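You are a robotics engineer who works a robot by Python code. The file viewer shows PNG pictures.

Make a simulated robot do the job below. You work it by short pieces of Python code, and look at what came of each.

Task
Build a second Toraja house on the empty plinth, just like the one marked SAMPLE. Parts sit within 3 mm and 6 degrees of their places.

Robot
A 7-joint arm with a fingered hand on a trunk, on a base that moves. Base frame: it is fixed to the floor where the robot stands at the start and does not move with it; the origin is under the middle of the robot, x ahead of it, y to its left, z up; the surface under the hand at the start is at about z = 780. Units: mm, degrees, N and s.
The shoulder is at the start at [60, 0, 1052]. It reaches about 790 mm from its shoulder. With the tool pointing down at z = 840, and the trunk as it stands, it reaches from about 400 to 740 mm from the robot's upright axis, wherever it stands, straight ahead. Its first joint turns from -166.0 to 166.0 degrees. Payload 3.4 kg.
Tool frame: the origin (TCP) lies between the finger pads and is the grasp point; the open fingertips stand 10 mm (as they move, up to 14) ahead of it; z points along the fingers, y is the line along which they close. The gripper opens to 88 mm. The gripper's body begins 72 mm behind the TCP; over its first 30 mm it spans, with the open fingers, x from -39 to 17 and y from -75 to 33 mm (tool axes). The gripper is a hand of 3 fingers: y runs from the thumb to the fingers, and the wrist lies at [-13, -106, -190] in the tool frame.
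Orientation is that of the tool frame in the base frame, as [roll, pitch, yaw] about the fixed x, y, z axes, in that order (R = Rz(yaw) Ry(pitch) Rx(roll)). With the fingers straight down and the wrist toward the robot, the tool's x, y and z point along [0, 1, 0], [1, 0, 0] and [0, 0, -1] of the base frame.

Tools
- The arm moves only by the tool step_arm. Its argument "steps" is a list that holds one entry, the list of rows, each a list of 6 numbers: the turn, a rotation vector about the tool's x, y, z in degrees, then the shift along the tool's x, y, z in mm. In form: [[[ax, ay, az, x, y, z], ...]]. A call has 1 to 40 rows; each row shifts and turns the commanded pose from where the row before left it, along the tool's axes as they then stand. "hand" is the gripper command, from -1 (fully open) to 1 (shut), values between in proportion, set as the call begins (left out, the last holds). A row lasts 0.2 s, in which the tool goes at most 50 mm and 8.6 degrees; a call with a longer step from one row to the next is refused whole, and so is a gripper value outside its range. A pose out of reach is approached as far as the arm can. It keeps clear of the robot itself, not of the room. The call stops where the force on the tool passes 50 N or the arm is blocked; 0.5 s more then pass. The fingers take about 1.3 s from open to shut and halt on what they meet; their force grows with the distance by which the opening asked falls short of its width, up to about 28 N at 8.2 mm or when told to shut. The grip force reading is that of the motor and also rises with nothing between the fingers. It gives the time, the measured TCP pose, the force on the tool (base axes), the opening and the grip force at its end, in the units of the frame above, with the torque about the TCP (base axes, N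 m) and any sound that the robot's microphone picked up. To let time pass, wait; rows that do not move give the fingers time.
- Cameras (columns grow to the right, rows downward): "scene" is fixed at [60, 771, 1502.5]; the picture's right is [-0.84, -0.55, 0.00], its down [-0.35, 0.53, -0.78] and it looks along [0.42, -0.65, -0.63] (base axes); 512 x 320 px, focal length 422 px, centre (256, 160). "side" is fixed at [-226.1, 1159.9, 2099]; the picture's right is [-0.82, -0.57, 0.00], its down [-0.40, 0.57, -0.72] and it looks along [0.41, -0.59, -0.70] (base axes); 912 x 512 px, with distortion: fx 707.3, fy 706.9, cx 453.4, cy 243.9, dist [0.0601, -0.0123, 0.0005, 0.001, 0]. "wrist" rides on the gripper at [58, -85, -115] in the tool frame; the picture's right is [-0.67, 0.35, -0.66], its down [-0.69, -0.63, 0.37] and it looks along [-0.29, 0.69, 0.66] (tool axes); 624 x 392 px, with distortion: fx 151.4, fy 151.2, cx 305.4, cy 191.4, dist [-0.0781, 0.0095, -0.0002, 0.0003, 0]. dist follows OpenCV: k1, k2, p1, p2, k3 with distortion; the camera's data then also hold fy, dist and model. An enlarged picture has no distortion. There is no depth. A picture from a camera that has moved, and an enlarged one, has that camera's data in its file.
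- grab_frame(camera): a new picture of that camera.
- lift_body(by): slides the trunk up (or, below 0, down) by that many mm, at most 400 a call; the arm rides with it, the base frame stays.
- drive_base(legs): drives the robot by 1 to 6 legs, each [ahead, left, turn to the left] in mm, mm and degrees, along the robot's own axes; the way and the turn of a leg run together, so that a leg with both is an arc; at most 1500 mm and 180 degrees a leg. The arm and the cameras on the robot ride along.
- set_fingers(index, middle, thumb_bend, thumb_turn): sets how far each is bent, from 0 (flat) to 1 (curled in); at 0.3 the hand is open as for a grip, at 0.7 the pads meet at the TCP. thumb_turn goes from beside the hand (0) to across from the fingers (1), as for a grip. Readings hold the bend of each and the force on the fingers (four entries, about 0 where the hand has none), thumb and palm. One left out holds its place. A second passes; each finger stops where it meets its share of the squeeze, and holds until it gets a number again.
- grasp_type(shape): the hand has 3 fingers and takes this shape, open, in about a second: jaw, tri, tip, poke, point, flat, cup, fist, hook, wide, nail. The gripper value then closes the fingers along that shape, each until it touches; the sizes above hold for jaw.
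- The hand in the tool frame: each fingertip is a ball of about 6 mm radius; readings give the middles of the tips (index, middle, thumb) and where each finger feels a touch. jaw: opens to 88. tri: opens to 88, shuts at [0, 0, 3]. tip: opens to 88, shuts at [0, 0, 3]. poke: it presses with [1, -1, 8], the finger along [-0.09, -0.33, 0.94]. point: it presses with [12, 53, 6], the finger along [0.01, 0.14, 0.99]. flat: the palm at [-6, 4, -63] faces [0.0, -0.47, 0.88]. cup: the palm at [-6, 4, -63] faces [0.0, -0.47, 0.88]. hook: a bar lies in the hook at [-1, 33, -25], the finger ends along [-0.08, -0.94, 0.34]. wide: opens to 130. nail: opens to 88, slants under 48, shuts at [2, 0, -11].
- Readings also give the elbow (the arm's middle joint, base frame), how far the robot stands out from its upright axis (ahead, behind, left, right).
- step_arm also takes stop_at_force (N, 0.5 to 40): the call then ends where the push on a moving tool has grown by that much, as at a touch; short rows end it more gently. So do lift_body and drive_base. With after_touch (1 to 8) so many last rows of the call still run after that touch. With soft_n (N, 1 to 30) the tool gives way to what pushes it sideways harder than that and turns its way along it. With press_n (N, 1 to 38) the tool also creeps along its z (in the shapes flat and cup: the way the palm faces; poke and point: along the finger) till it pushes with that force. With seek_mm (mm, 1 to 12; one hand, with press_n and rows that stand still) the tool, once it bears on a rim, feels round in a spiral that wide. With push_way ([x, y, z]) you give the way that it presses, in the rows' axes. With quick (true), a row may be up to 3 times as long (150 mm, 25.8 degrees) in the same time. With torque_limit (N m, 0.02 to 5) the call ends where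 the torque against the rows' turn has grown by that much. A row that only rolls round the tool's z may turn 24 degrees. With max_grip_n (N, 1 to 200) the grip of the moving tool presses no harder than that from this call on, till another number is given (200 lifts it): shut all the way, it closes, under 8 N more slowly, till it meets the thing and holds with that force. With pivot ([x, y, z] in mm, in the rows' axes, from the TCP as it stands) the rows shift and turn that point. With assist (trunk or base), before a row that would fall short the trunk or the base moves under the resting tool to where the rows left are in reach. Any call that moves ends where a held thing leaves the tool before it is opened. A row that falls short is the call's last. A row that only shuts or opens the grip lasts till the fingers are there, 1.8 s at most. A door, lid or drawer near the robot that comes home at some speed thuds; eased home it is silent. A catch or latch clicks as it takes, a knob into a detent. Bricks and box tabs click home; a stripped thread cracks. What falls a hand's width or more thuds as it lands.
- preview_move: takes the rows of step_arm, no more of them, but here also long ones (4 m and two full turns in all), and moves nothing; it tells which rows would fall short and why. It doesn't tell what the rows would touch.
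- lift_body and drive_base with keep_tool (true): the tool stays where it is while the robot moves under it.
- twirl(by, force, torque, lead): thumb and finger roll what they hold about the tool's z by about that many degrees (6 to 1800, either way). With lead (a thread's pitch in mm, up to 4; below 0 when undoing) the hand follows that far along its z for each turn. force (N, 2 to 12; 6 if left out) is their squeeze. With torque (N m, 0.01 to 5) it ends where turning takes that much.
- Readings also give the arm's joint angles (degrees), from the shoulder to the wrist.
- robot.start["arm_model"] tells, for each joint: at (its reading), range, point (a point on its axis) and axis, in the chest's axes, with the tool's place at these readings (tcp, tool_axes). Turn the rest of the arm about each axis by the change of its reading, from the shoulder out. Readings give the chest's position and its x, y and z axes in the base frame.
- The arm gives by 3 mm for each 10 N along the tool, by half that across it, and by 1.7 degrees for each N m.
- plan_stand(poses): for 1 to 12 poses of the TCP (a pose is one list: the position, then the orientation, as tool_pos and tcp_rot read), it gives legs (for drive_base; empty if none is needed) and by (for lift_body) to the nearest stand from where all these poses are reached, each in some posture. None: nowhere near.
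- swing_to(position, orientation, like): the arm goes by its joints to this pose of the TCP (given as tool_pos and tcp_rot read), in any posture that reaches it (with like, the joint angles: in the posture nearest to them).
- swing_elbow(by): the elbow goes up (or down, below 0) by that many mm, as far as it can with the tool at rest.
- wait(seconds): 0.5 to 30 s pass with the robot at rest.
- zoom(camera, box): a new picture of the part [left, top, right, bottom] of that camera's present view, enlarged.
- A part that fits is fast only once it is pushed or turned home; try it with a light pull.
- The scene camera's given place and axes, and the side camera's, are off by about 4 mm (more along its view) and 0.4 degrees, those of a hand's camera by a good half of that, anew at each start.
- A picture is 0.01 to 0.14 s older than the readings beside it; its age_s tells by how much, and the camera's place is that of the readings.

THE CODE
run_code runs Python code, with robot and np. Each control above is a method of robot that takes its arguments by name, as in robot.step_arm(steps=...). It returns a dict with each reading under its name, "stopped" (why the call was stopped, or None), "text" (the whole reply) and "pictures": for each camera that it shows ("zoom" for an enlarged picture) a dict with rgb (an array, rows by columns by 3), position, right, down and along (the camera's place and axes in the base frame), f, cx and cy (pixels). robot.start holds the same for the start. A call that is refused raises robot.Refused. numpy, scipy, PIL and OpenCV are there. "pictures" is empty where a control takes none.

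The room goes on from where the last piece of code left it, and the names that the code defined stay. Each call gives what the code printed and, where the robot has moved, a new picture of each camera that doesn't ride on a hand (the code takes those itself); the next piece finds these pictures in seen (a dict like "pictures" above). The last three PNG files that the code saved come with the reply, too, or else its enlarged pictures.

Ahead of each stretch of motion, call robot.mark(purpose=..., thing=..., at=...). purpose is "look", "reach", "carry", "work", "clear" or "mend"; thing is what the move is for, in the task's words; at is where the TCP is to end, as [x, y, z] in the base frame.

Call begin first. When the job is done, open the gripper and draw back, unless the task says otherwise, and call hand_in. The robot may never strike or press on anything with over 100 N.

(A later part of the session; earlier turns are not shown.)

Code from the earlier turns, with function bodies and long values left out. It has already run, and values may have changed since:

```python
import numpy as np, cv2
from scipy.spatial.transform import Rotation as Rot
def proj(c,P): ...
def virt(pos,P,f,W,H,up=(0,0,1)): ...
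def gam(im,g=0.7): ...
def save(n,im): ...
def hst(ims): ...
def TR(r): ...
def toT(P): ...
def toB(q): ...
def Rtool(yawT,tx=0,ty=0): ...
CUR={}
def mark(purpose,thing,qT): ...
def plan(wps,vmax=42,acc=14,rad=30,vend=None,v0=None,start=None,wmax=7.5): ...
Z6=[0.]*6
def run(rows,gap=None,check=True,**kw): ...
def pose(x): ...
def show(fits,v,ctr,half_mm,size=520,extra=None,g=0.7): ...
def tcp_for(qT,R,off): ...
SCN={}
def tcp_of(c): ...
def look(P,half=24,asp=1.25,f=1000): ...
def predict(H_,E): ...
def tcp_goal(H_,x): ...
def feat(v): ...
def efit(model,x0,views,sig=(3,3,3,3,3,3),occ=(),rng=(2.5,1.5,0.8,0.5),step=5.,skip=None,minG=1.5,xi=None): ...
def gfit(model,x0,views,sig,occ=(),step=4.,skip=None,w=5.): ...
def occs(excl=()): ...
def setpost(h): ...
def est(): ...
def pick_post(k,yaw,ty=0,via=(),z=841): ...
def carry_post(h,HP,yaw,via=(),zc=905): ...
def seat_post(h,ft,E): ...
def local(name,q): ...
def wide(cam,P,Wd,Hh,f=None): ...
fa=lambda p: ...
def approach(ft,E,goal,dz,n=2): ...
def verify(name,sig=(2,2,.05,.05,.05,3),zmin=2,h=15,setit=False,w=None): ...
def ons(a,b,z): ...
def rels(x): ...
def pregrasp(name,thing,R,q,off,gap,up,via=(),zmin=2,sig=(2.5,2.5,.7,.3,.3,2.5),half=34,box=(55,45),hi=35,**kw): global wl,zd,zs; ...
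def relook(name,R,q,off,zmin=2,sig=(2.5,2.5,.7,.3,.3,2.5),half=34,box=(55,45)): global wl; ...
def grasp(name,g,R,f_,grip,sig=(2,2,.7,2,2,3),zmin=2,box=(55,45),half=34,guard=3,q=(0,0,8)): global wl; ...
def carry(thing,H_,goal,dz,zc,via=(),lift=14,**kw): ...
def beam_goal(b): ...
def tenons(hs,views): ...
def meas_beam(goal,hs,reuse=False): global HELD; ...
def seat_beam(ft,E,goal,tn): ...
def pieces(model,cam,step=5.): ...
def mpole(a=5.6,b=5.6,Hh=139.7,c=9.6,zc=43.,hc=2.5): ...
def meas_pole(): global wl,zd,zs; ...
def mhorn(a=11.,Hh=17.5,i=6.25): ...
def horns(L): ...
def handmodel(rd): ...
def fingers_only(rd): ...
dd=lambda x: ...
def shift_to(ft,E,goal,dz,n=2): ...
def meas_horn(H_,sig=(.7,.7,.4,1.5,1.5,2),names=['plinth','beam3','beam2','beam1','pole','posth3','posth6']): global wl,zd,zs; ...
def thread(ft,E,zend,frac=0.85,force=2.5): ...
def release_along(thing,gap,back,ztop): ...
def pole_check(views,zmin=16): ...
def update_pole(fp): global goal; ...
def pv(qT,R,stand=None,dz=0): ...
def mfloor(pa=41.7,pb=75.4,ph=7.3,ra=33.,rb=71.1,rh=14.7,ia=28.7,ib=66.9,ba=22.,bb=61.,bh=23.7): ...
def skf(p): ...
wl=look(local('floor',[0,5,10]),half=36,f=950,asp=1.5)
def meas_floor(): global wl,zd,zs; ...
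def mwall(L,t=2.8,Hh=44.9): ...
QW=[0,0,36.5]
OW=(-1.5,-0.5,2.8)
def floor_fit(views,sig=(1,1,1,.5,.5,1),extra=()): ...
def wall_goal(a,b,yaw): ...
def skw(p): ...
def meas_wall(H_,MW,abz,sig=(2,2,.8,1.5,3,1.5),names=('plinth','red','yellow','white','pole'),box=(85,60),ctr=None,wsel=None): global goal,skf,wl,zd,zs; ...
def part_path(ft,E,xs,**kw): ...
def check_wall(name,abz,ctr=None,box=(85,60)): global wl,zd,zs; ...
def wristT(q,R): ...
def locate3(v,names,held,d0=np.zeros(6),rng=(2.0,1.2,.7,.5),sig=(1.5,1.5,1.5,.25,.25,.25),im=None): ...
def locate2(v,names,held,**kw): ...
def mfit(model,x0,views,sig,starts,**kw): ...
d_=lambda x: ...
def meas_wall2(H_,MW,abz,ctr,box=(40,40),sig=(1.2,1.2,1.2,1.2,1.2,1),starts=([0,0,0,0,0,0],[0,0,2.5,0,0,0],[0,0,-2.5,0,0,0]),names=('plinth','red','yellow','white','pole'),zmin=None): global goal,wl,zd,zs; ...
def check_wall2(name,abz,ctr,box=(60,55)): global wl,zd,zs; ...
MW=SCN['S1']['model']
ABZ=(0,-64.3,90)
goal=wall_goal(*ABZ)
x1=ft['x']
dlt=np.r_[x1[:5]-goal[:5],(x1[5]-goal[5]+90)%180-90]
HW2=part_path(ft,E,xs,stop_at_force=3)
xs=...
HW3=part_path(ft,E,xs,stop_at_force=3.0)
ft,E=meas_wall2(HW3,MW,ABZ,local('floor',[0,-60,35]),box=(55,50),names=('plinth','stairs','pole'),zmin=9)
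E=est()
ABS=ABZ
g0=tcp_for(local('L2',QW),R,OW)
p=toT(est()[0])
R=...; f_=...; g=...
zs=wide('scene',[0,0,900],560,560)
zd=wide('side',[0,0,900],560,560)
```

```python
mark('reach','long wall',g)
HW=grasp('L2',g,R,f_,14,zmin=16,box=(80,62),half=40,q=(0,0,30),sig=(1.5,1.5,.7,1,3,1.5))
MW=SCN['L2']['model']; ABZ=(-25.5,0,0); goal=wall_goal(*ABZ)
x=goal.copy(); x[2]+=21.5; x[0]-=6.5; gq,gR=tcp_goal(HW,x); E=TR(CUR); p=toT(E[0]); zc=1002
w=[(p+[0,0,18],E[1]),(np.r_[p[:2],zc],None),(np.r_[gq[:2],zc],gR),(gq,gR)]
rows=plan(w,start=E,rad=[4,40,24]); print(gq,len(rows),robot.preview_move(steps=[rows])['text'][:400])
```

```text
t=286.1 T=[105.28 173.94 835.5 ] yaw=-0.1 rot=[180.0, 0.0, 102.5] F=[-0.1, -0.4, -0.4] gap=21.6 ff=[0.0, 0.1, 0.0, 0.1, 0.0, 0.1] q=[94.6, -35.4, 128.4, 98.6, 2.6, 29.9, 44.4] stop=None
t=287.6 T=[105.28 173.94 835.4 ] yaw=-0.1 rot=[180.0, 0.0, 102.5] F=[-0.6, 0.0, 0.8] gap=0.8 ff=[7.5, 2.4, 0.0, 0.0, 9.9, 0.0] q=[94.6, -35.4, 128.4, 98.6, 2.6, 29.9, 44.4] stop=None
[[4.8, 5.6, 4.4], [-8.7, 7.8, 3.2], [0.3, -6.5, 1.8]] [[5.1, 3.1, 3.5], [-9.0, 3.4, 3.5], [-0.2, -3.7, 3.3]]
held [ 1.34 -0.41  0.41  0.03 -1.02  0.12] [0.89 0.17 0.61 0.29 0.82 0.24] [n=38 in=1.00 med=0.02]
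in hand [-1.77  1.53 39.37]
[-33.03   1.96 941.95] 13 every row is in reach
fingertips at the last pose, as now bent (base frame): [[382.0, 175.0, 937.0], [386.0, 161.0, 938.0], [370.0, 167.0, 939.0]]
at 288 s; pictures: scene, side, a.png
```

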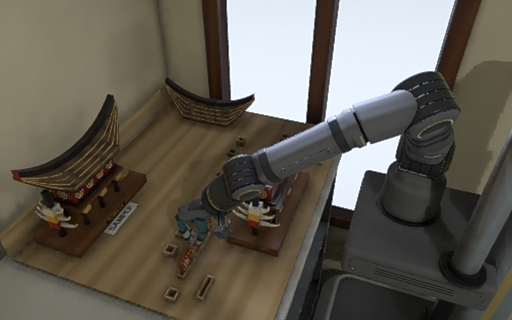

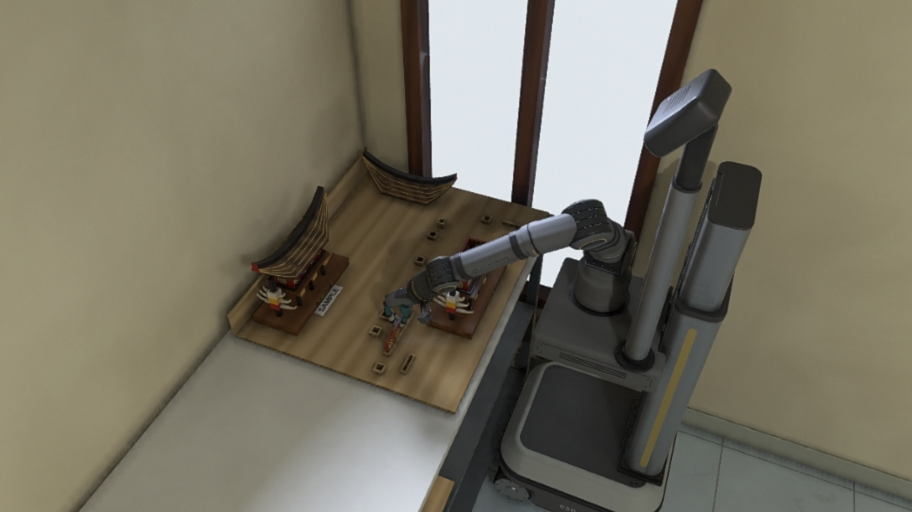

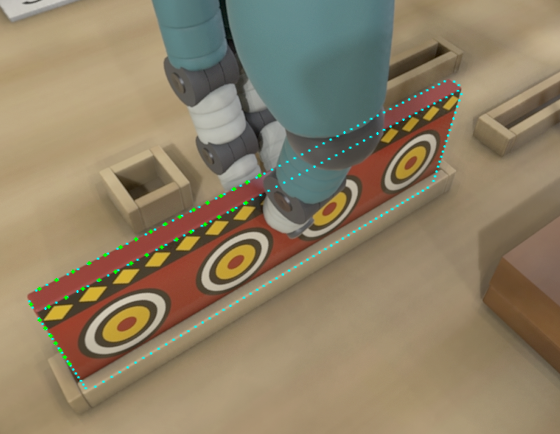

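```python
x=goal.copy(); x[2]+=22; x[0]-=11; gq,gR=tcp_goal(HW,x)
w=[(p+[0,0,18],E[1]),(np.r_[p[:2],zc],None),(np.r_[gq[:2],zc],gR),(gq,gR)]
L2bak=SCN.pop('L2'); mark('carry','long wall',tcp_goal(HW,goal)[0])
r=run(plan(w,start=E,rad=[4,40,24])); print(r['stopped'],r['fingertips'],r.get('touch'))
ft,E=meas_wall2(HW,MW,ABZ,local('floor',[-25,8,35]),box=(85,62),sig=(2.5,2,1.2,2,4,3),names=('plinth','stairs','pole','red','yellow','white'),starts=([0,0,0,0,0,0],[0,0,2.5,0,0,0],[0,0,-2.5,0,0,0],[-3,0,0,0,4,-3],[0,0,0,0,0,-3],[0,0,0,0,0,3]))
```

```text
t=290.7 T=[-36.83   0.55 941.8 ] yaw=-0.2 rot=[-178.7, 0.0, 102.4] F=[-0.2, 0.0, -0.6] gap=0.0 ff=[9.9, 5.3, 0.1, 0.0, 15.2, 0.0] q=[80.9, 47.4, 138.9, 137.4, -64.5, 74.1, 79.8] stop=None
None [[8.4, 2.6, 3.3], [-8.4, 7.8, 3.4], [-0.5, -8.8, 2.9]] [[8.2, -0.3, 2.9], [-9.9, 4.2, 3.5], [1.0, -4.0, 2.7]]
locate [(135, 180), (135, 180), (135, 180), (133, 178), (112, 145), (105, 150), (105, 146), (104, 141)] [-2.12 -0.88 -0.77  0.06 -0.17  0.06]
pred reading [-10.31  -1.44  21.35  -0.05   0.02   0.32] located [-12.02  -1.69  20.82  -0.03  -0.15   0.38]
263 [-12.48   0.05  20.99   1.23   0.7   14.04] [n=91 in=0.78 med=0.17] [n=143 in=0.74 med=0.15] [n=132 in=0.65 med=0.17]
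145 [-9.79 -0.03 17.66  0.97 -5.29  0.36] [n=70 in=0.69 med=0.21] [n=89 in=0.62 med=0.23] [n=90 in=0.47 med=0.35]
139 [-10.5    0.46  19.46   2.31   1.79   0.92] [n=70 in=0.61 med=0.25] [n=89 in=0.52 med=0.28] [n=87 in=0.57 med=0.18]
134 [-10.32  -0.81  18.92  -0.03  -5.44  -0.09] [n=72 in=0.65 med=0.19] [n=87 in=0.51 med=0.30] [n=87 in=0.49 med=0.32]
125 [-11.65   0.12  23.03   1.14   1.7    0.38] [n=70 in=0.59 med=0.23] [n=90 in=0.44 med=0.35] [n=87 in=0.51 med=0.30]
118 [-11.04   0.13  25.21   1.37  -1.41   1.84] [n=64 in=0.59 med=0.20] [n=85 in=0.49 med=0.31] [n=86 in=0.44 med=0.35]
at 291 s; pictures: scene, side, a.png
```

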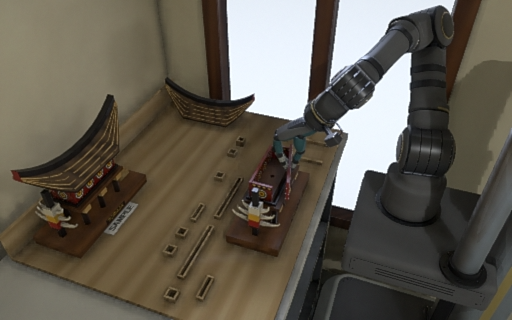

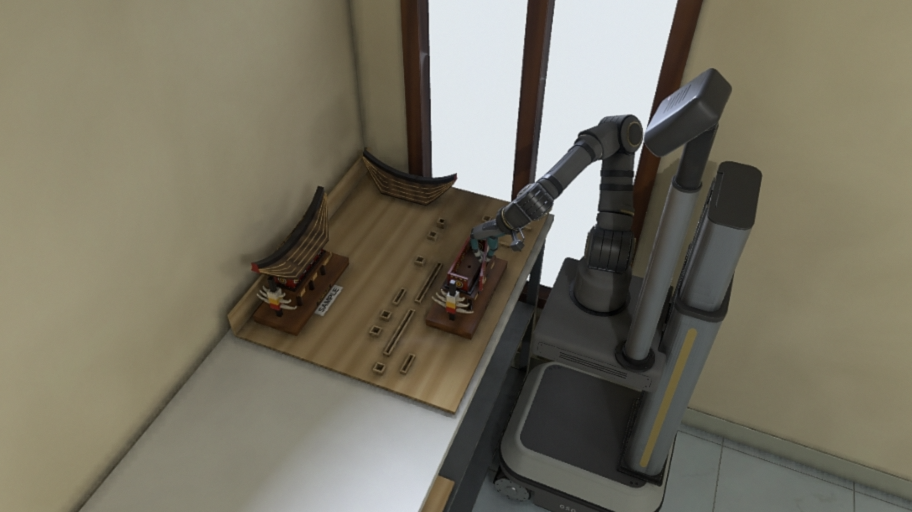

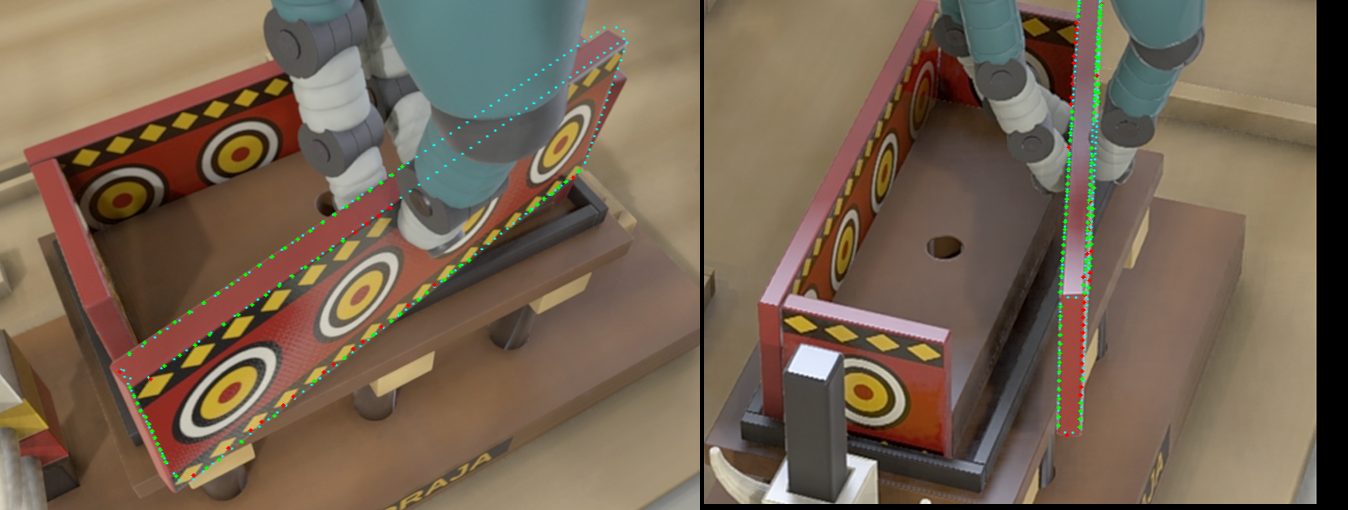

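```python
c=local('floor',[-15,-62,45]); w2=look(c,half=14,f=2200,asp=1.3); z1=wide('scene',c,420,420); z2=wide('side',c,420,420)
print(CUR['text'][:420])
g_=wall_goal(*ABS); f=gfit(SCN['wallS']['model'],g_+[0,0,1.5,0,0,0],[wl,zs,zd],sig=(1,.5,1.5,1,1,.5),occ=occs(['wallS'])+[(MW,)+pose(ft['x'])],step=3,skip=lambda p:p[:,2]<10,w=2.5); print(f['x']-g_,f['txt'])
save('a.png',hst([w2['rgb'],z1['rgb'],z2['rgb']]))
```

```text
t: 290.7
tool_pos: [373.1, 166.9, 941.8]
tcp_rot: [-178.7, 0.0, 102.4]
force: [-0.2, 0.0, -0.6]
ft_torque: [0.0, -0.05, 0.04]
finger_gap: 0.0
finger_force: 14.1
shape: jaw
bend: [0.71, 0.69, 0.7, 1.0]
finger forces: [9.9, 5.3, 0.1, 0.0, 15.2, 0.0]
fingertips: [[8.4, 2.6, 3.3], [-8.4, 7.8, 3.4], [-0.5, -8.8, 2.9]]
touch: [[8.2, -0.3, 2.9], [-9.9, 4.2, 3.5], [1.0, -4.0, 2.7]]
joint angles: [80.9, 47.4, 138.9, 137.4, -6
[ 0.88  0.24  1.36 -0.64 -0.64 -0.21] [n=13 in=0.31 med=0.40] [n=11 in=0.73 med=0.23]
at 291 s; pictures: none, as the robot has not moved
```

View /workdir/runs/start0/a.png

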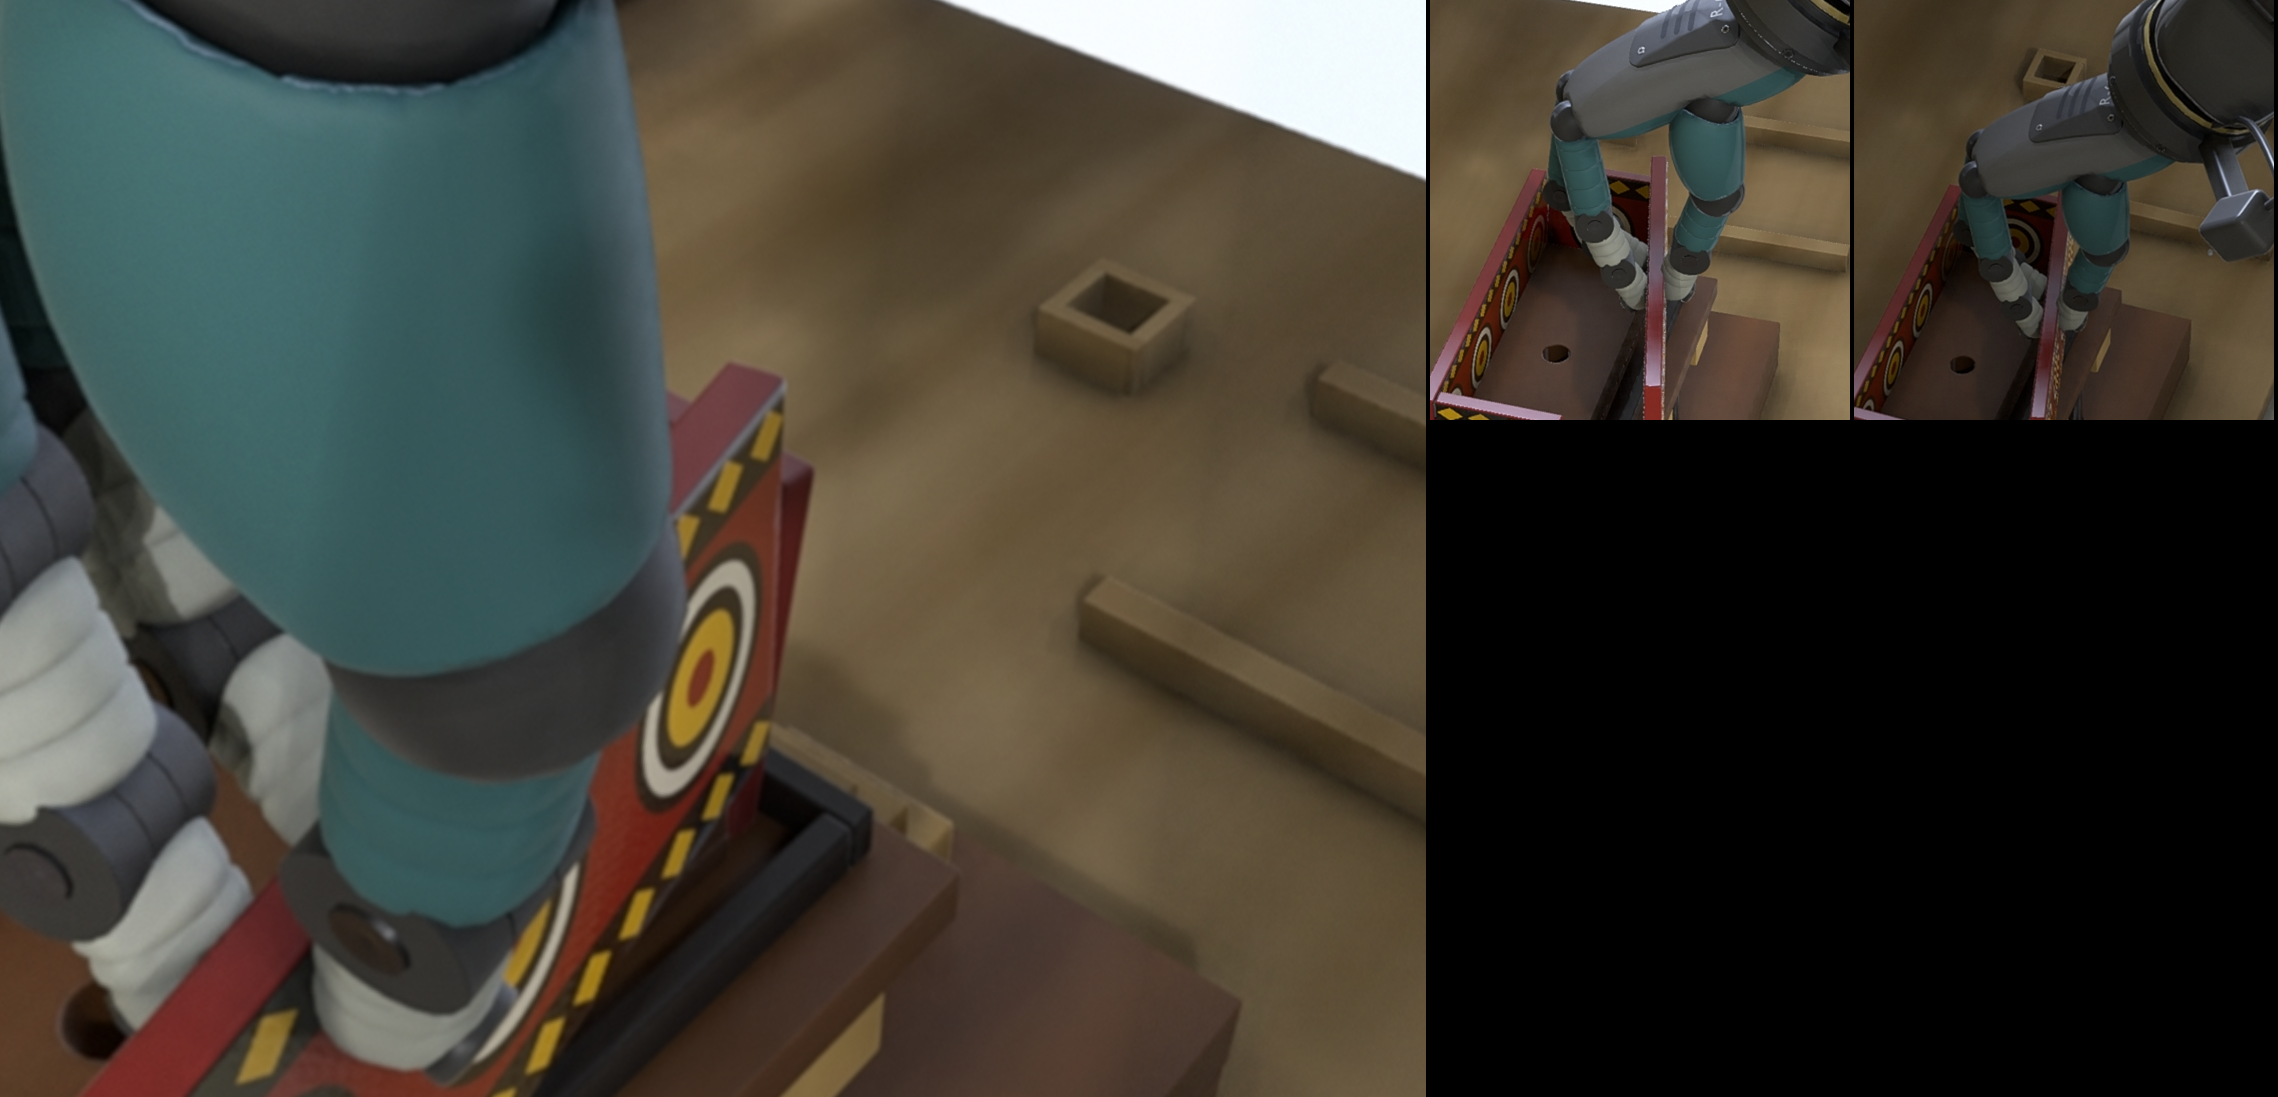

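```python
x1=ft['x']; dlt=np.r_[x1[:5]-goal[:5],(x1[5]-goal[5]+90)%180-90]
xs=[goal+np.r_[-11.5,0,21,dlt[3:]*0.72],goal+np.r_[-9.5,0,20.5,dlt[3:]*0.4],goal+np.r_[-7.5,0,19.5,dlt[3:]*0.15],goal+[-6,0,18.5,0,0,0]]
HW2=part_path(ft,E,xs); print(CUR['fingertips'],CUR['touch'])
ST=([0,0,0,0,0,0],[0,0,2.5,0,0,0],[0,0,-2.5,0,0,0],[0,0,0,0,0,-3],[0,0,0,0,0,3])
ft,E=meas_wall2(HW2,MW,ABZ,local('floor',[-25,8,35]),box=(85,62),sig=(2,2,1.2,2,3,3),names=('plinth','stairs','pole','red','yellow','white'),starts=ST)
```

```text
t=292.0 T=[-31.32   1.36 940.  ] yaw=-14.6 rot=[-179.3, 1.2, 88.1] F=[-0.4, 0.1, -0.3] gap=0.0 ff=[10.5, 5.3, 0.0, 0.1, 15.7, 0.0] q=[76.7, 39.2, 136.0, 133.7, -63.7, 79.6, 93.8] stop=None
part z above goal ~ 19.2
[[8.4, 2.6, 3.3], [-8.4, 7.8, 3.4], [1.2, -8.1, 3.0]] [[8.1, -0.2, 2.7], [-9.5, 4.6, 3.1], [1.3, -5.4, 2.9]]
locate [(164, 182), (154, 183), (150, 209), (149, 209), (146, 203), (132, 174), (131, 175), (113, 177)] [ 3.44  1.61 -3.61 -0.16  0.28 -0.22]
pred reading [-5.07  0.18 19.74  0.07  0.26 -0.33] located [-2.53  0.48 15.9  -0.02  0.58 -0.55]
220 [-6.17  3.99 24.53  0.48 -2.83 -1.45] [n=81 in=0.67 med=0.19] [n=96 in=0.89 med=0.11] [n=94 in=0.86 med=0.13]
218 [-6.24  3.31 24.67  0.04 -2.83 -1.59] [n=84 in=0.69 med=0.18] [n=96 in=0.84 med=0.09] [n=94 in=0.84 med=0.14]
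213 [-5.89  5.84 23.92  1.78 -2.81 -0.95] [n=83 in=0.64 med=0.18] [n=99 in=0.82 med=0.09] [n=96 in=0.82 med=0.14]
212 [-5.99  5.49 24.22  1.28 -2.84 -1.14] [n=83 in=0.64 med=0.18] [n=98 in=0.83 med=0.08] [n=96 in=0.81 med=0.14]
210 [-4.96  3.15 20.77  0.32 -2.63 -1.4 ] [n=63 in=0.76 med=0.16] [n=102 in=0.82 med=0.11] [n=95 in=0.82 med=0.16]
at 292 s; pictures: scene, side, a.png
```

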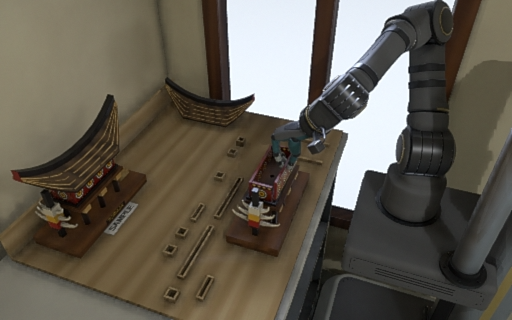

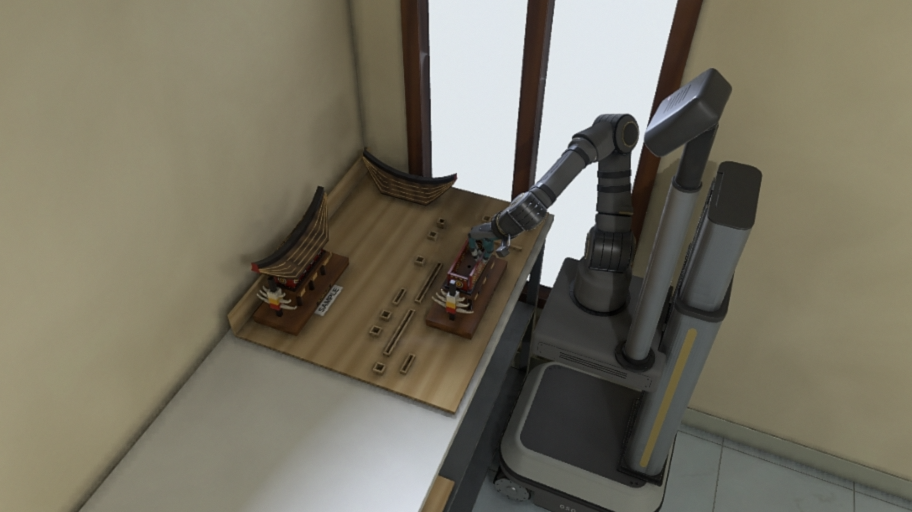

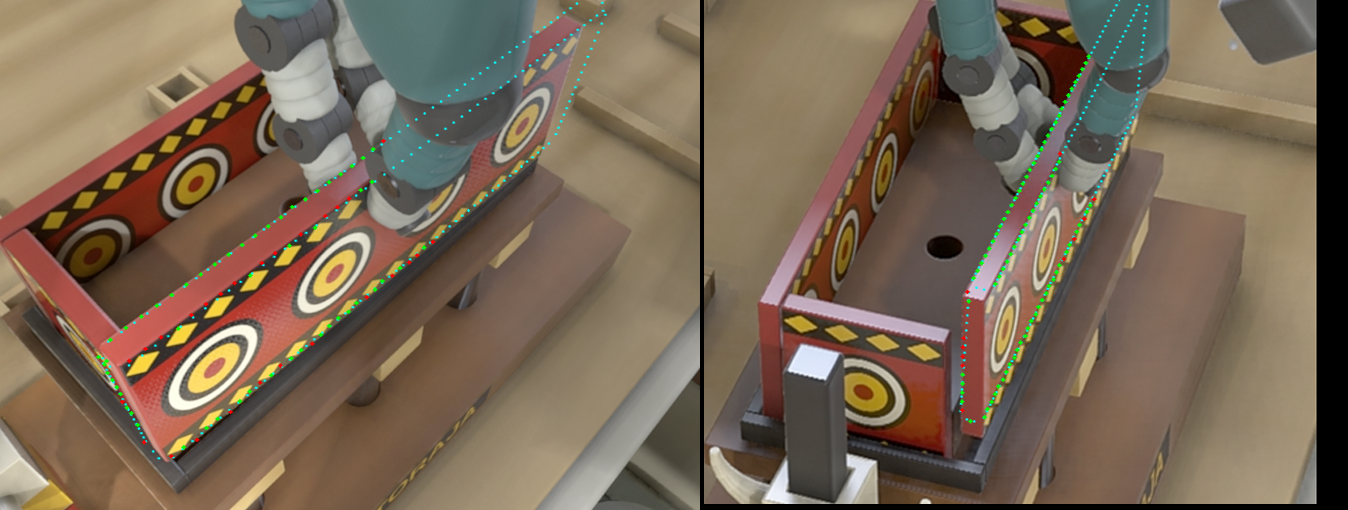

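```python
ctr=local('floor',[-25,8,35]); w=look(ctr,half=42,f=900,asp=1.4); xr=predict(HW2,TR(CUR)); held=(MW,)+pose(xr)+(2.,)
im=feat(w); names=['plinth','stairs','pole','red','yellow','white','wallF','wallP']
res=[]
for d0 in [np.zeros(6),[-2,-0.9,-0.8,0,-.15,0],[-1,1,0,0,0,0],[1,-1,0,0,0,0],[1,1,0,0,0,0],[0,0,1.5,0,0,0],[0,0,-1.5,0,0,0]]:
    c=locate3(w,names,held,np.array(d0,float),rng=(1.5,1.0,.7,.5),sig=(1.2,1.2,1.2,.2,.2,.2),im=im); res.append(c); print(c['score'],c['n'],c['d'])
def ovl(v,names,ctr,box,size=760,extra=()):
    fs=[]
    for n in names:
        try: fs.append(efit(SCN[n]['model'],SCN[n]['x'],[v],sig=[1e-4]*6,occ=occs([n])+list(extra),rng=(.6,),skip=skf if n=='floor' else None))
        except Exception as e: print(n,e)
    return show(fs,v,toB(ctr),box,size=size)
save('a.png',hst([ovl(res[0],['floor','plinth','wallF','wallP'],ctr,(95,75),extra=[held]),ovl(wl,['floor','plinth','wallF','wallP'],ctr,(95,75),extra=[held])]))
```

```text
160 191 [ 2.97  0.74 -3.75  0.08  0.14 -0.08]
148 206 [-1.27 -0.06  0.18  0.26  0.   -0.11]
154 213 [-1.71  0.68  0.07  0.04 -0.08 -0.09]
160 192 [ 2.91  0.74 -3.77  0.08  0.13 -0.07]
129 177 [ 1.13  1.   -1.02  0.13 -0.12 -0.14]
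130 170 [ 1.07  0.47 -0.65  0.26 -0.1  -0.08]
154 209 [-1.69  0.58  0.09  0.06 -0.08 -0.09]
at 292 s; pictures: a.png
```

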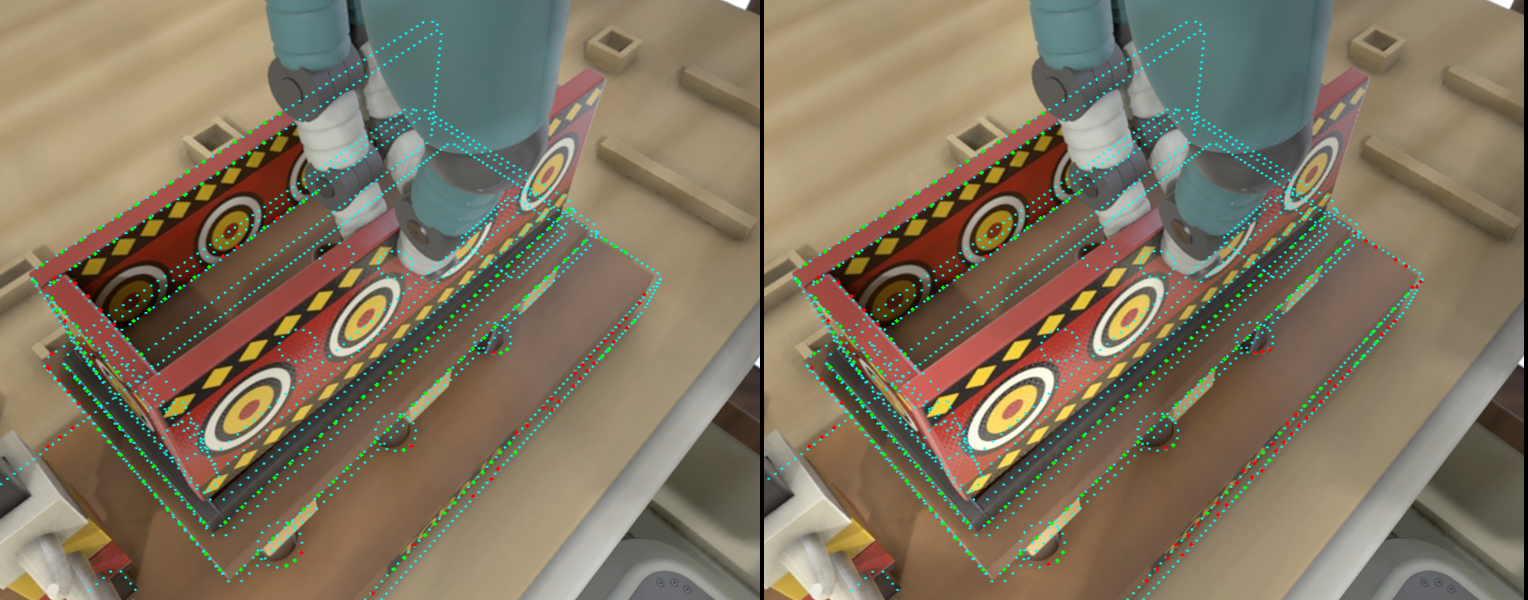

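```python
wl=res[2]; E=tcp_of(wl); x0=predict(HW2,E); print(d_(x0))
fs=mfit(MW,x0,[wl,zs,zd],(1.5,1.5,1.2,2,3,3),ST,occ=occs(),step=3,w=3)
for f in fs: print(f['score'],d_(f['x']),f['txt'])
ft=fs[0]
save('a.png',hst([show([ft],wl,toB(ctr),(85,62),size=800),show([ft],zs,toB(local('floor',[-25,25,40])),(40,60),size=460)]))
```

```text
[-6.48  1.17 19.88  0.09  0.17 -0.42]
271 [-6.55  3.36 18.86  0.57  0.11 -1.41] [n=102 in=0.79 med=0.17] [n=104 in=0.94 med=0.09] [n=99 in=0.93 med=0.12]
270 [-6.55  3.35 18.87  0.57  0.11 -1.41] [n=102 in=0.79 med=0.16] [n=104 in=0.93 med=0.09] [n=99 in=0.93 med=0.12]
270 [-6.55  3.35 18.86  0.57  0.11 -1.41] [n=102 in=0.79 med=0.17] [n=105 in=0.92 med=0.10] [n=98 in=0.94 med=0.12]
268 [-6.59  3.33 18.98  0.48  0.1  -1.44] [n=102 in=0.78 med=0.17] [n=104 in=0.92 med=0.09] [n=99 in=0.93 med=0.12]
267 [-6.55  3.35 18.81  0.64  0.09 -1.42] [n=102 in=0.80 med=0.16] [n=103 in=0.90 med=0.10] [n=98 in=0.94 med=0.13]
at 292 s; pictures: a.png
```

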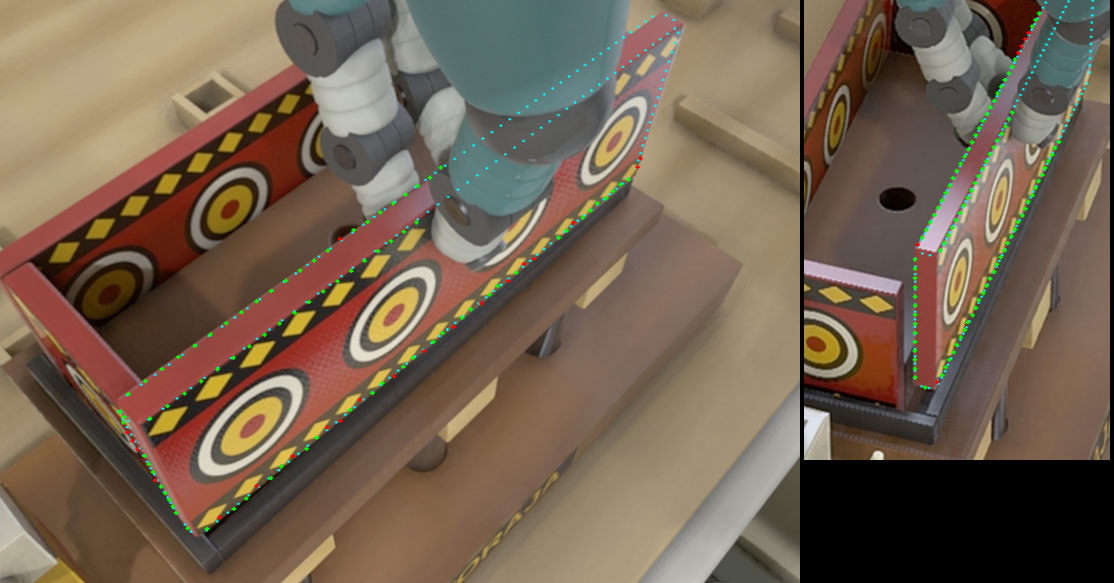

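```python
def meas3(H_,MW,abz,ctr,dprev,box=(85,62),sig=(1.2,1.5,1.2,1.5,1.5,1.5),zmin=None,names=('plinth','stairs','pole','red','yellow','white','wallF','wallP')):
    global wl,zs,zd,goal
    w=look(ctr,half=42,f=900,asp=1.4); xr=predict(H_,TR(CUR)); held=(MW,)+pose(xr)+(2.,); im=feat(w); res=[]
    for d0 in [dprev,dprev+[0,1,0,0,0,0],dprev-[0,1,0,0,0,0],dprev+[1,0,1,0,0,0],dprev-[1,0,1,0,0,0]]:
        c=locate3(w,names,held,np.array(d0,float),rng=(1.5,1.0,.7,.5),sig=(1.2,1.2,1.2,.2,.2,.2),im=im); res.append(c); print(c['score'],c['n'],c['d'])
    res.sort(key=lambda c:-c['score']+3*np.sum((c['d']-dprev)[:3]**2)); wl=res[0]; E=tcp_of(wl); x0=predict(H_,E); zs=wide('scene',[0,0,900],560,560); zd=wide('side',[0,0,900],560,560); goal=wall_goal(*abz)
    print('pred',d_(x0)); fs=mfit(MW,x0,[wl,zs,zd],sig,([0,0,0,0,0,0],[0,1,0,0,0,0],[0,-1,0,0,0,0]),occ=occs(),step=3,w=2.5,skip=None if zmin is None else (lambda p:p[:,2]<zmin))
    for f in fs: print(f['score'],d_(f['x']),f['sd'],f['txt'])
    save('a.png',hst([show([fs[0]],wl,toB(ctr),box,size=800),show([fs[0]],zs,toB(local('floor',[-22,25,30])),(40,60),size=460)])); return fs[0],E
dprev=wl['d'].copy(); dlt=d_(ft['x'])
xs=[goal+np.r_[-4.4,1.6,17,dlt[3:]*0.4],goal+[-2.5,0.2,14.5,0,0,0],goal+[-1.9,0,12,0,0,0]]
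HW3=part_path(ft,E,xs,stop_at_force=3)
ft,E=meas3(HW3,MW,ABZ,ctr,dprev)
```

```text
t=293.2 T=[-26.44   0.26 933.1 ] yaw=-12.9 rot=[-179.7, 1.8, 89.8] F=[-1.3, 0.2, -0.5] gap=0.1 ff=[11.2, 5.6, 0.1, 0.0, 16.7, 0.0] q=[76.8, 39.5, 134.7, 134.8, -65.3, 77.9, 92.6] stop=None
part z above goal ~ 12.0
154 205 [-0.    0.54  0.1  -0.11  0.08  0.01]
158 209 [-0.06  0.49  0.04 -0.08  0.05  0.01]
154 207 [-0.    0.54  0.09 -0.11  0.08  0.01]
153 207 [-0.    0.55  0.09 -0.11  0.08  0.01]
96 150 [-4.04 -1.5   1.18  0.12  0.1   0.13]
pred [-0.25  1.13 11.85 -0.2   0.03  0.4 ]
245 [-1.32  0.66 11.55  0.27  0.06 -1.44] [0.06 0.06 0.13 0.12 0.05 0.06] [n=100 in=0.83 med=0.14] [n=104 in=0.84 med=0.18] [n=99 in=0.76 med=0.19]
242 [-1.26  0.71 11.42  0.39  0.08 -1.37] [0.05 0.06 0.12 0.11 0.05 0.05] [n=100 in=0.82 med=0.11] [n=103 in=0.83 med=0.17] [n=99 in=0.76 med=0.19]
237 [-1.39  0.6  11.68  0.11 -0.06 -1.64] [0.06 0.06 0.13 0.12 0.05 0.06] [n=103 in=0.83 med=0.14] [n=103 in=0.77 med=0.19] [n=96 in=0.76 med=0.18]
at 293 s; pictures: scene, side, a.png
```

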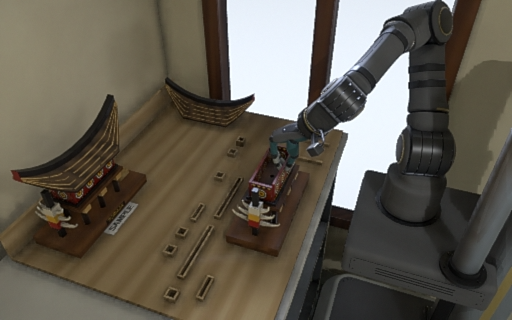

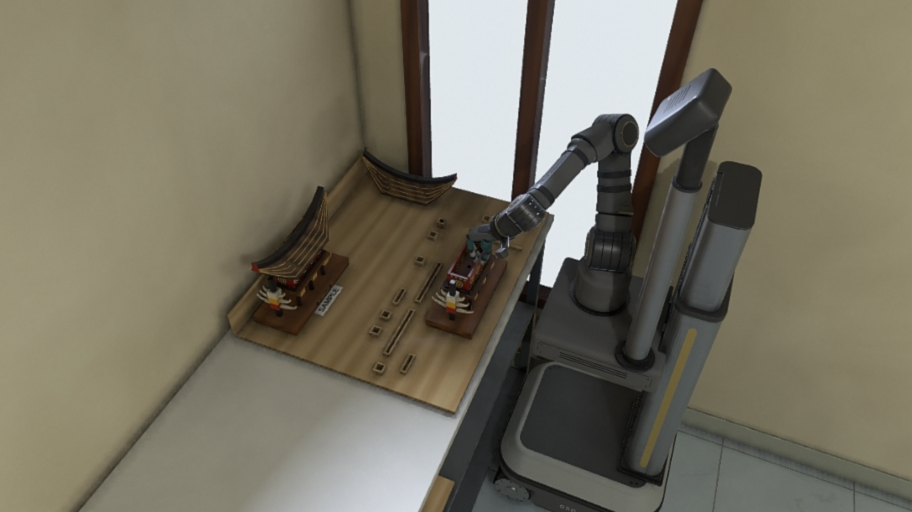

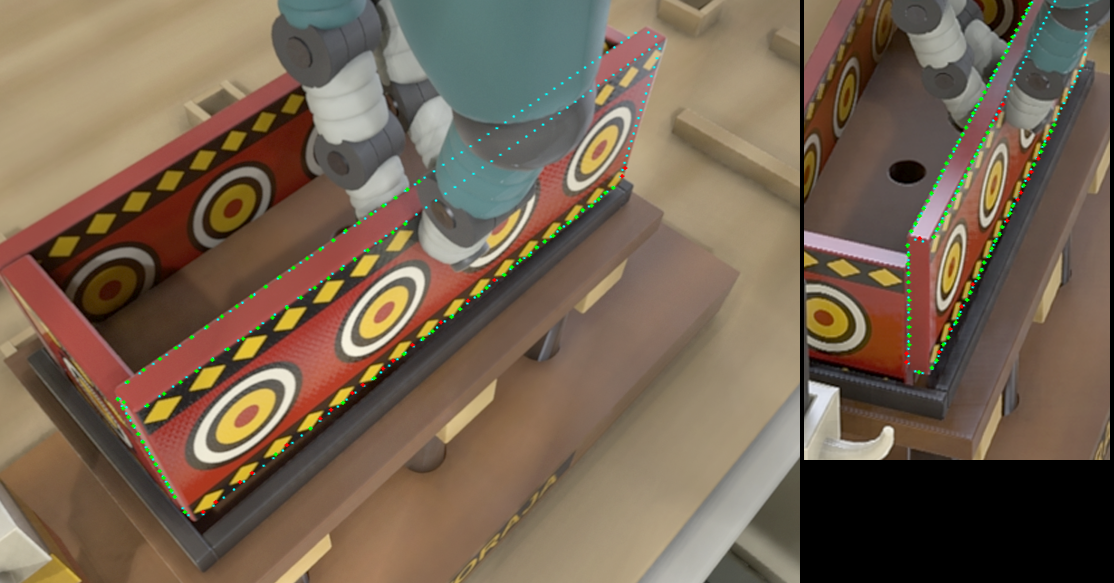

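```python
print(CUR['fingertips'],CUR['touch'],CUR['ft_torque'])
c1=local('floor',[-24,-64,48]); c2=local('floor',[-24,64,35])
w1=look(c1,half=9,f=2000,asp=1.2); w2=look(c2,half=18,f=1000,asp=1.0)
z1=wide('scene',c1,260,260); z2=wide('side',c1,260,260)
big=lambda a,s=2:cv2.resize(a,None,fx=s,fy=s,interpolation=cv2.INTER_CUBIC)
save('a.png',hst([w1['rgb'],w2['rgb']])); save('b.png',hst([big(gam(z1['rgb'])),big(gam(z2['rgb']))]))
```

```text
[[8.5, 4.1, 3.0], [-8.4, 7.8, 3.4], [2.4, -7.6, 3.0]] [[9.1, 1.2, 2.6], [-8.6, 3.2, 3.5], [1.8, -4.6, 3.5]] [0.03, 0.03, -0.02]
at 293 s; pictures: a.png, b.png
```

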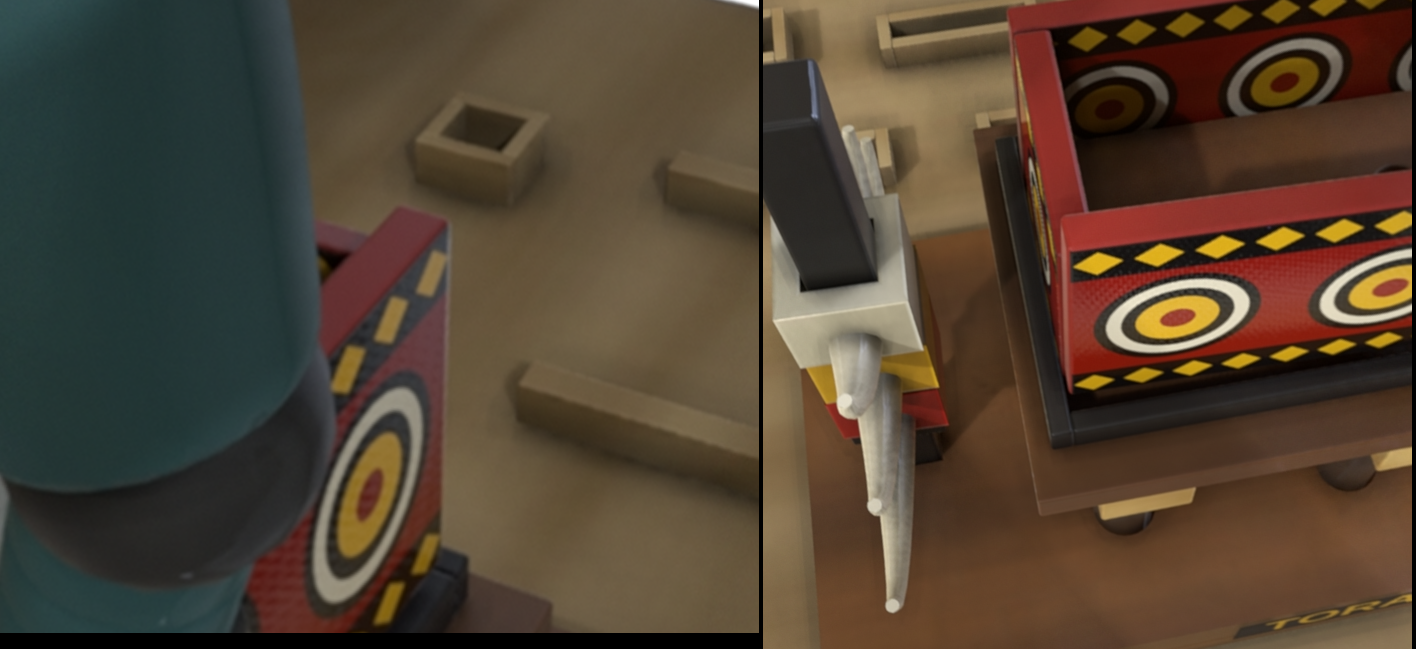

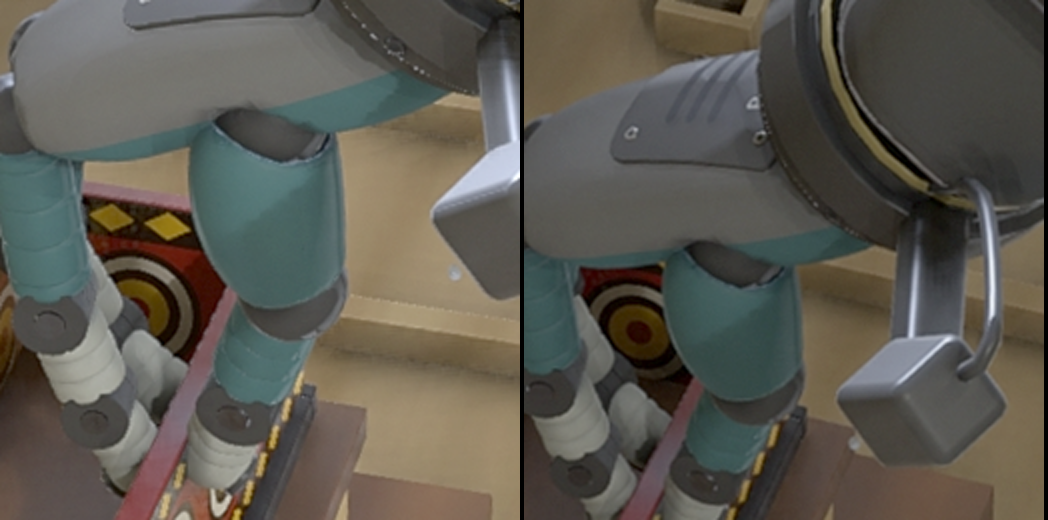

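```python
z1=wide('scene',local('floor',[0,-61.5,33]),200,200); z2=wide('side',local('floor',[0,-61.5,33]),200,200)
ims=[]
for z in (z1,z2):
    im=big(gam(z['rgb']),3).copy()
    for a in (-4,-2,0,2,4):
        for zz in (20,31.4,43):
            q=proj(z,toB(local('floor',[a,-61.5,zz]))); q=np.ravel(q); cv2.circle(im,(int(round((q[0]+.5)*3-.5)),int(round((q[1]+.5)*3-.5))),2,(0,255,255) if a else (0,255,0),-1)
    ims.append(im)
save('a.png',hst(ims))
```

```text
at 293 s; pictures: a.png
```

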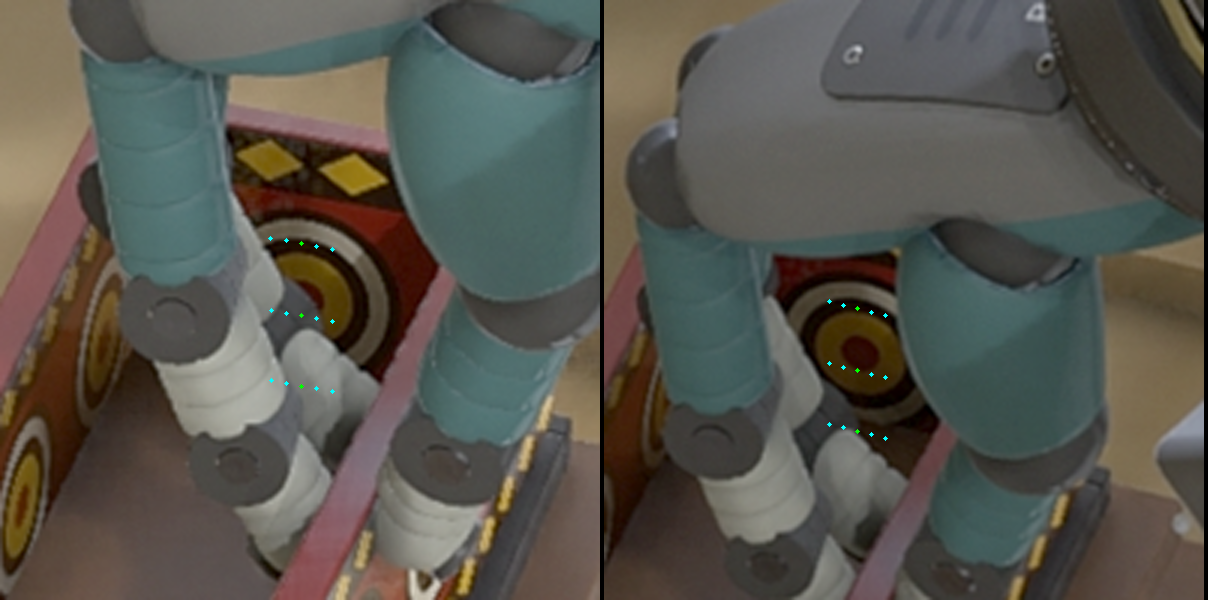

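```python
ims=[]
for bb,top in ((67.1,(61.5,67.1)),(-61.5,(-61.5,-67.1))):
  for cam in ('scene','side'):
    z=wide(cam,local('floor',[0,bb,38]),130,170); im=big(gam(z['rgb']),3).copy()
    P=[[a,bb,zz] for a in (-4,0,4) for zz in (31.4,34.4)]+[[a,b_,53.6] for a in np.linspace(-21.5,21.5,9) for b_ in top]
    for p_ in P:
        q=np.ravel(proj(z,toB(local('floor',p_)))); cv2.circle(im,(int(round((q[0]+.5)*3-.5)),int(round((q[1]+.5)*3-.5))),2,(0,255,255),-1)
    ims.append(im)
save('a.png',hst(ims))
```

```text
at 293 s; pictures: a.png
```

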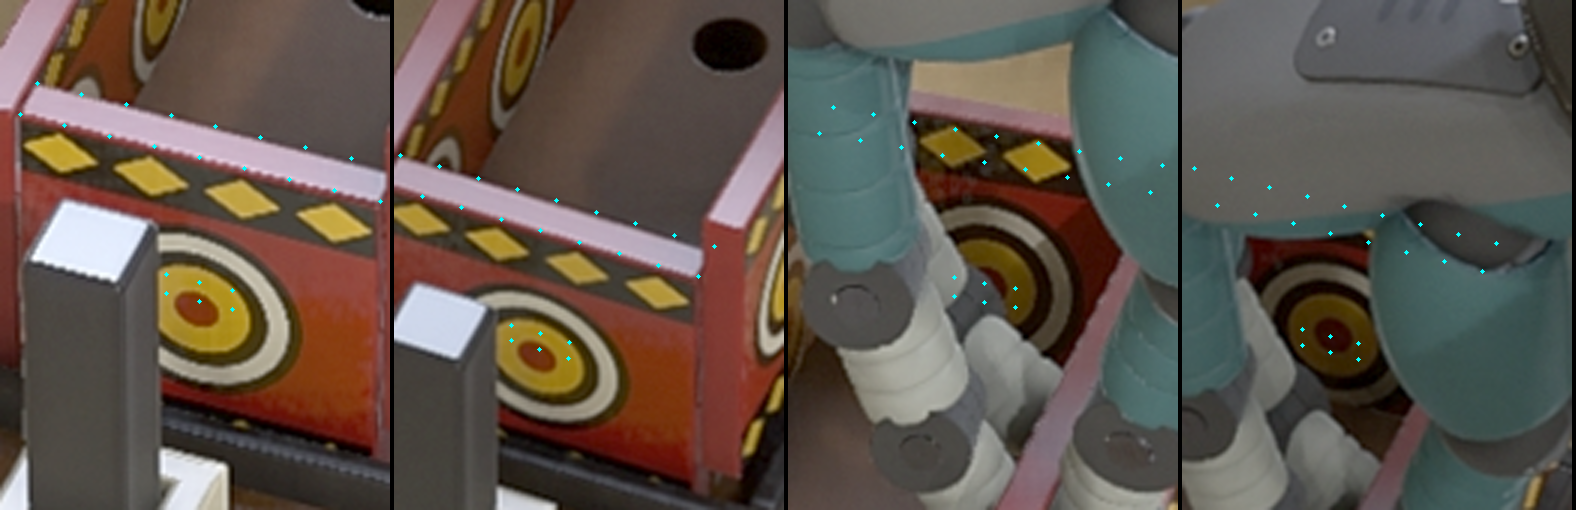

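```python
cpos=np.array([373.1,166.9,941.8])+Rot.from_euler('xyz',[-178.7,0,102.4],degrees=True).as_matrix()@np.array([58,-85,-115.])
vv=virt(cpos,toB(local('floor',[-15,-62,45])),2200,1426,1097)
for p_ in ([-21,-67.1,53.6],[-21,-61.5,53.6],[-21,-61.5,8.7],[-21,-67.1,14.3],[-28.66,-67.46,14.3]): print(p_,proj(vv,toB(local('floor',p_))))
g_=wall_goal(*ABS); MS=SCN['wallS']['model']
fS=mfit(MS,g_+[0,0,6,0,0,0],[wl,zs,zd],(1.5,1.5,2,3,3,1.5),([0,0,0,0,0,0],[0,0,0,0,2.5,0],[0,-1,-1,0,2.5,0]),occ=occs(['wallS'])+[(MW,)+pose(ft['x'])],step=2,w=2.5,skip=lambda p:p[:,2]<10)
for f in fS: print(f['x']-g_,f['sd'],f['txt'])
save('a.png',hst([show([ft],zs,toB(ctr),(85,67),size=640),show([fS[0]],zs,toB(local('floor',[0,-61,38])),(35,30),size=600)]))
import os; print(sorted(os.listdir('.'))[-30:])
```

```text
[-21, -67.1, 53.6] [797.16 480.  ]
[-21, -61.5, 53.6] [758.7  509.29]
[-21, -61.5, 8.7] [752.86 833.46]
[-21, -67.1, 14.3] [787.73 767.66]
[-28.66, -67.46, 14.3] [847.   801.27]
[ 4.06  1.41  5.02  5.09  1.74 -1.97] [0.62 1.28 1.03 0.89 0.67 1.07] [n=25 in=0.92 med=0.05]
[0.01 0.64 4.36 5.19 0.21 0.06] [1.5  1.31 1.07 1.   1.09 1.42] [n=19 in=0.89 med=0.03]
[ 2.64  0.88  1.76 -1.24  4.73 -0.51] [0.57 1.08 0.59 1.07 0.74 1.02] [n=31 in=0.45 med=0.36] [n=11 in=0.27 med=0.47]
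['.link', '.mark', '.new', '.shown', 'SC0.png', 'SD0.png', 'W0.png', 'a.png', 'b.png', 'c.png', 'h.py', 'h2.py', 'h4.py', 'h5.py', 'h6.py', 'now.json', 'pics', 'printed.txt', 'w0.png', 'w1.png', 'w2.png']
at 293 s; pictures: a.png
```

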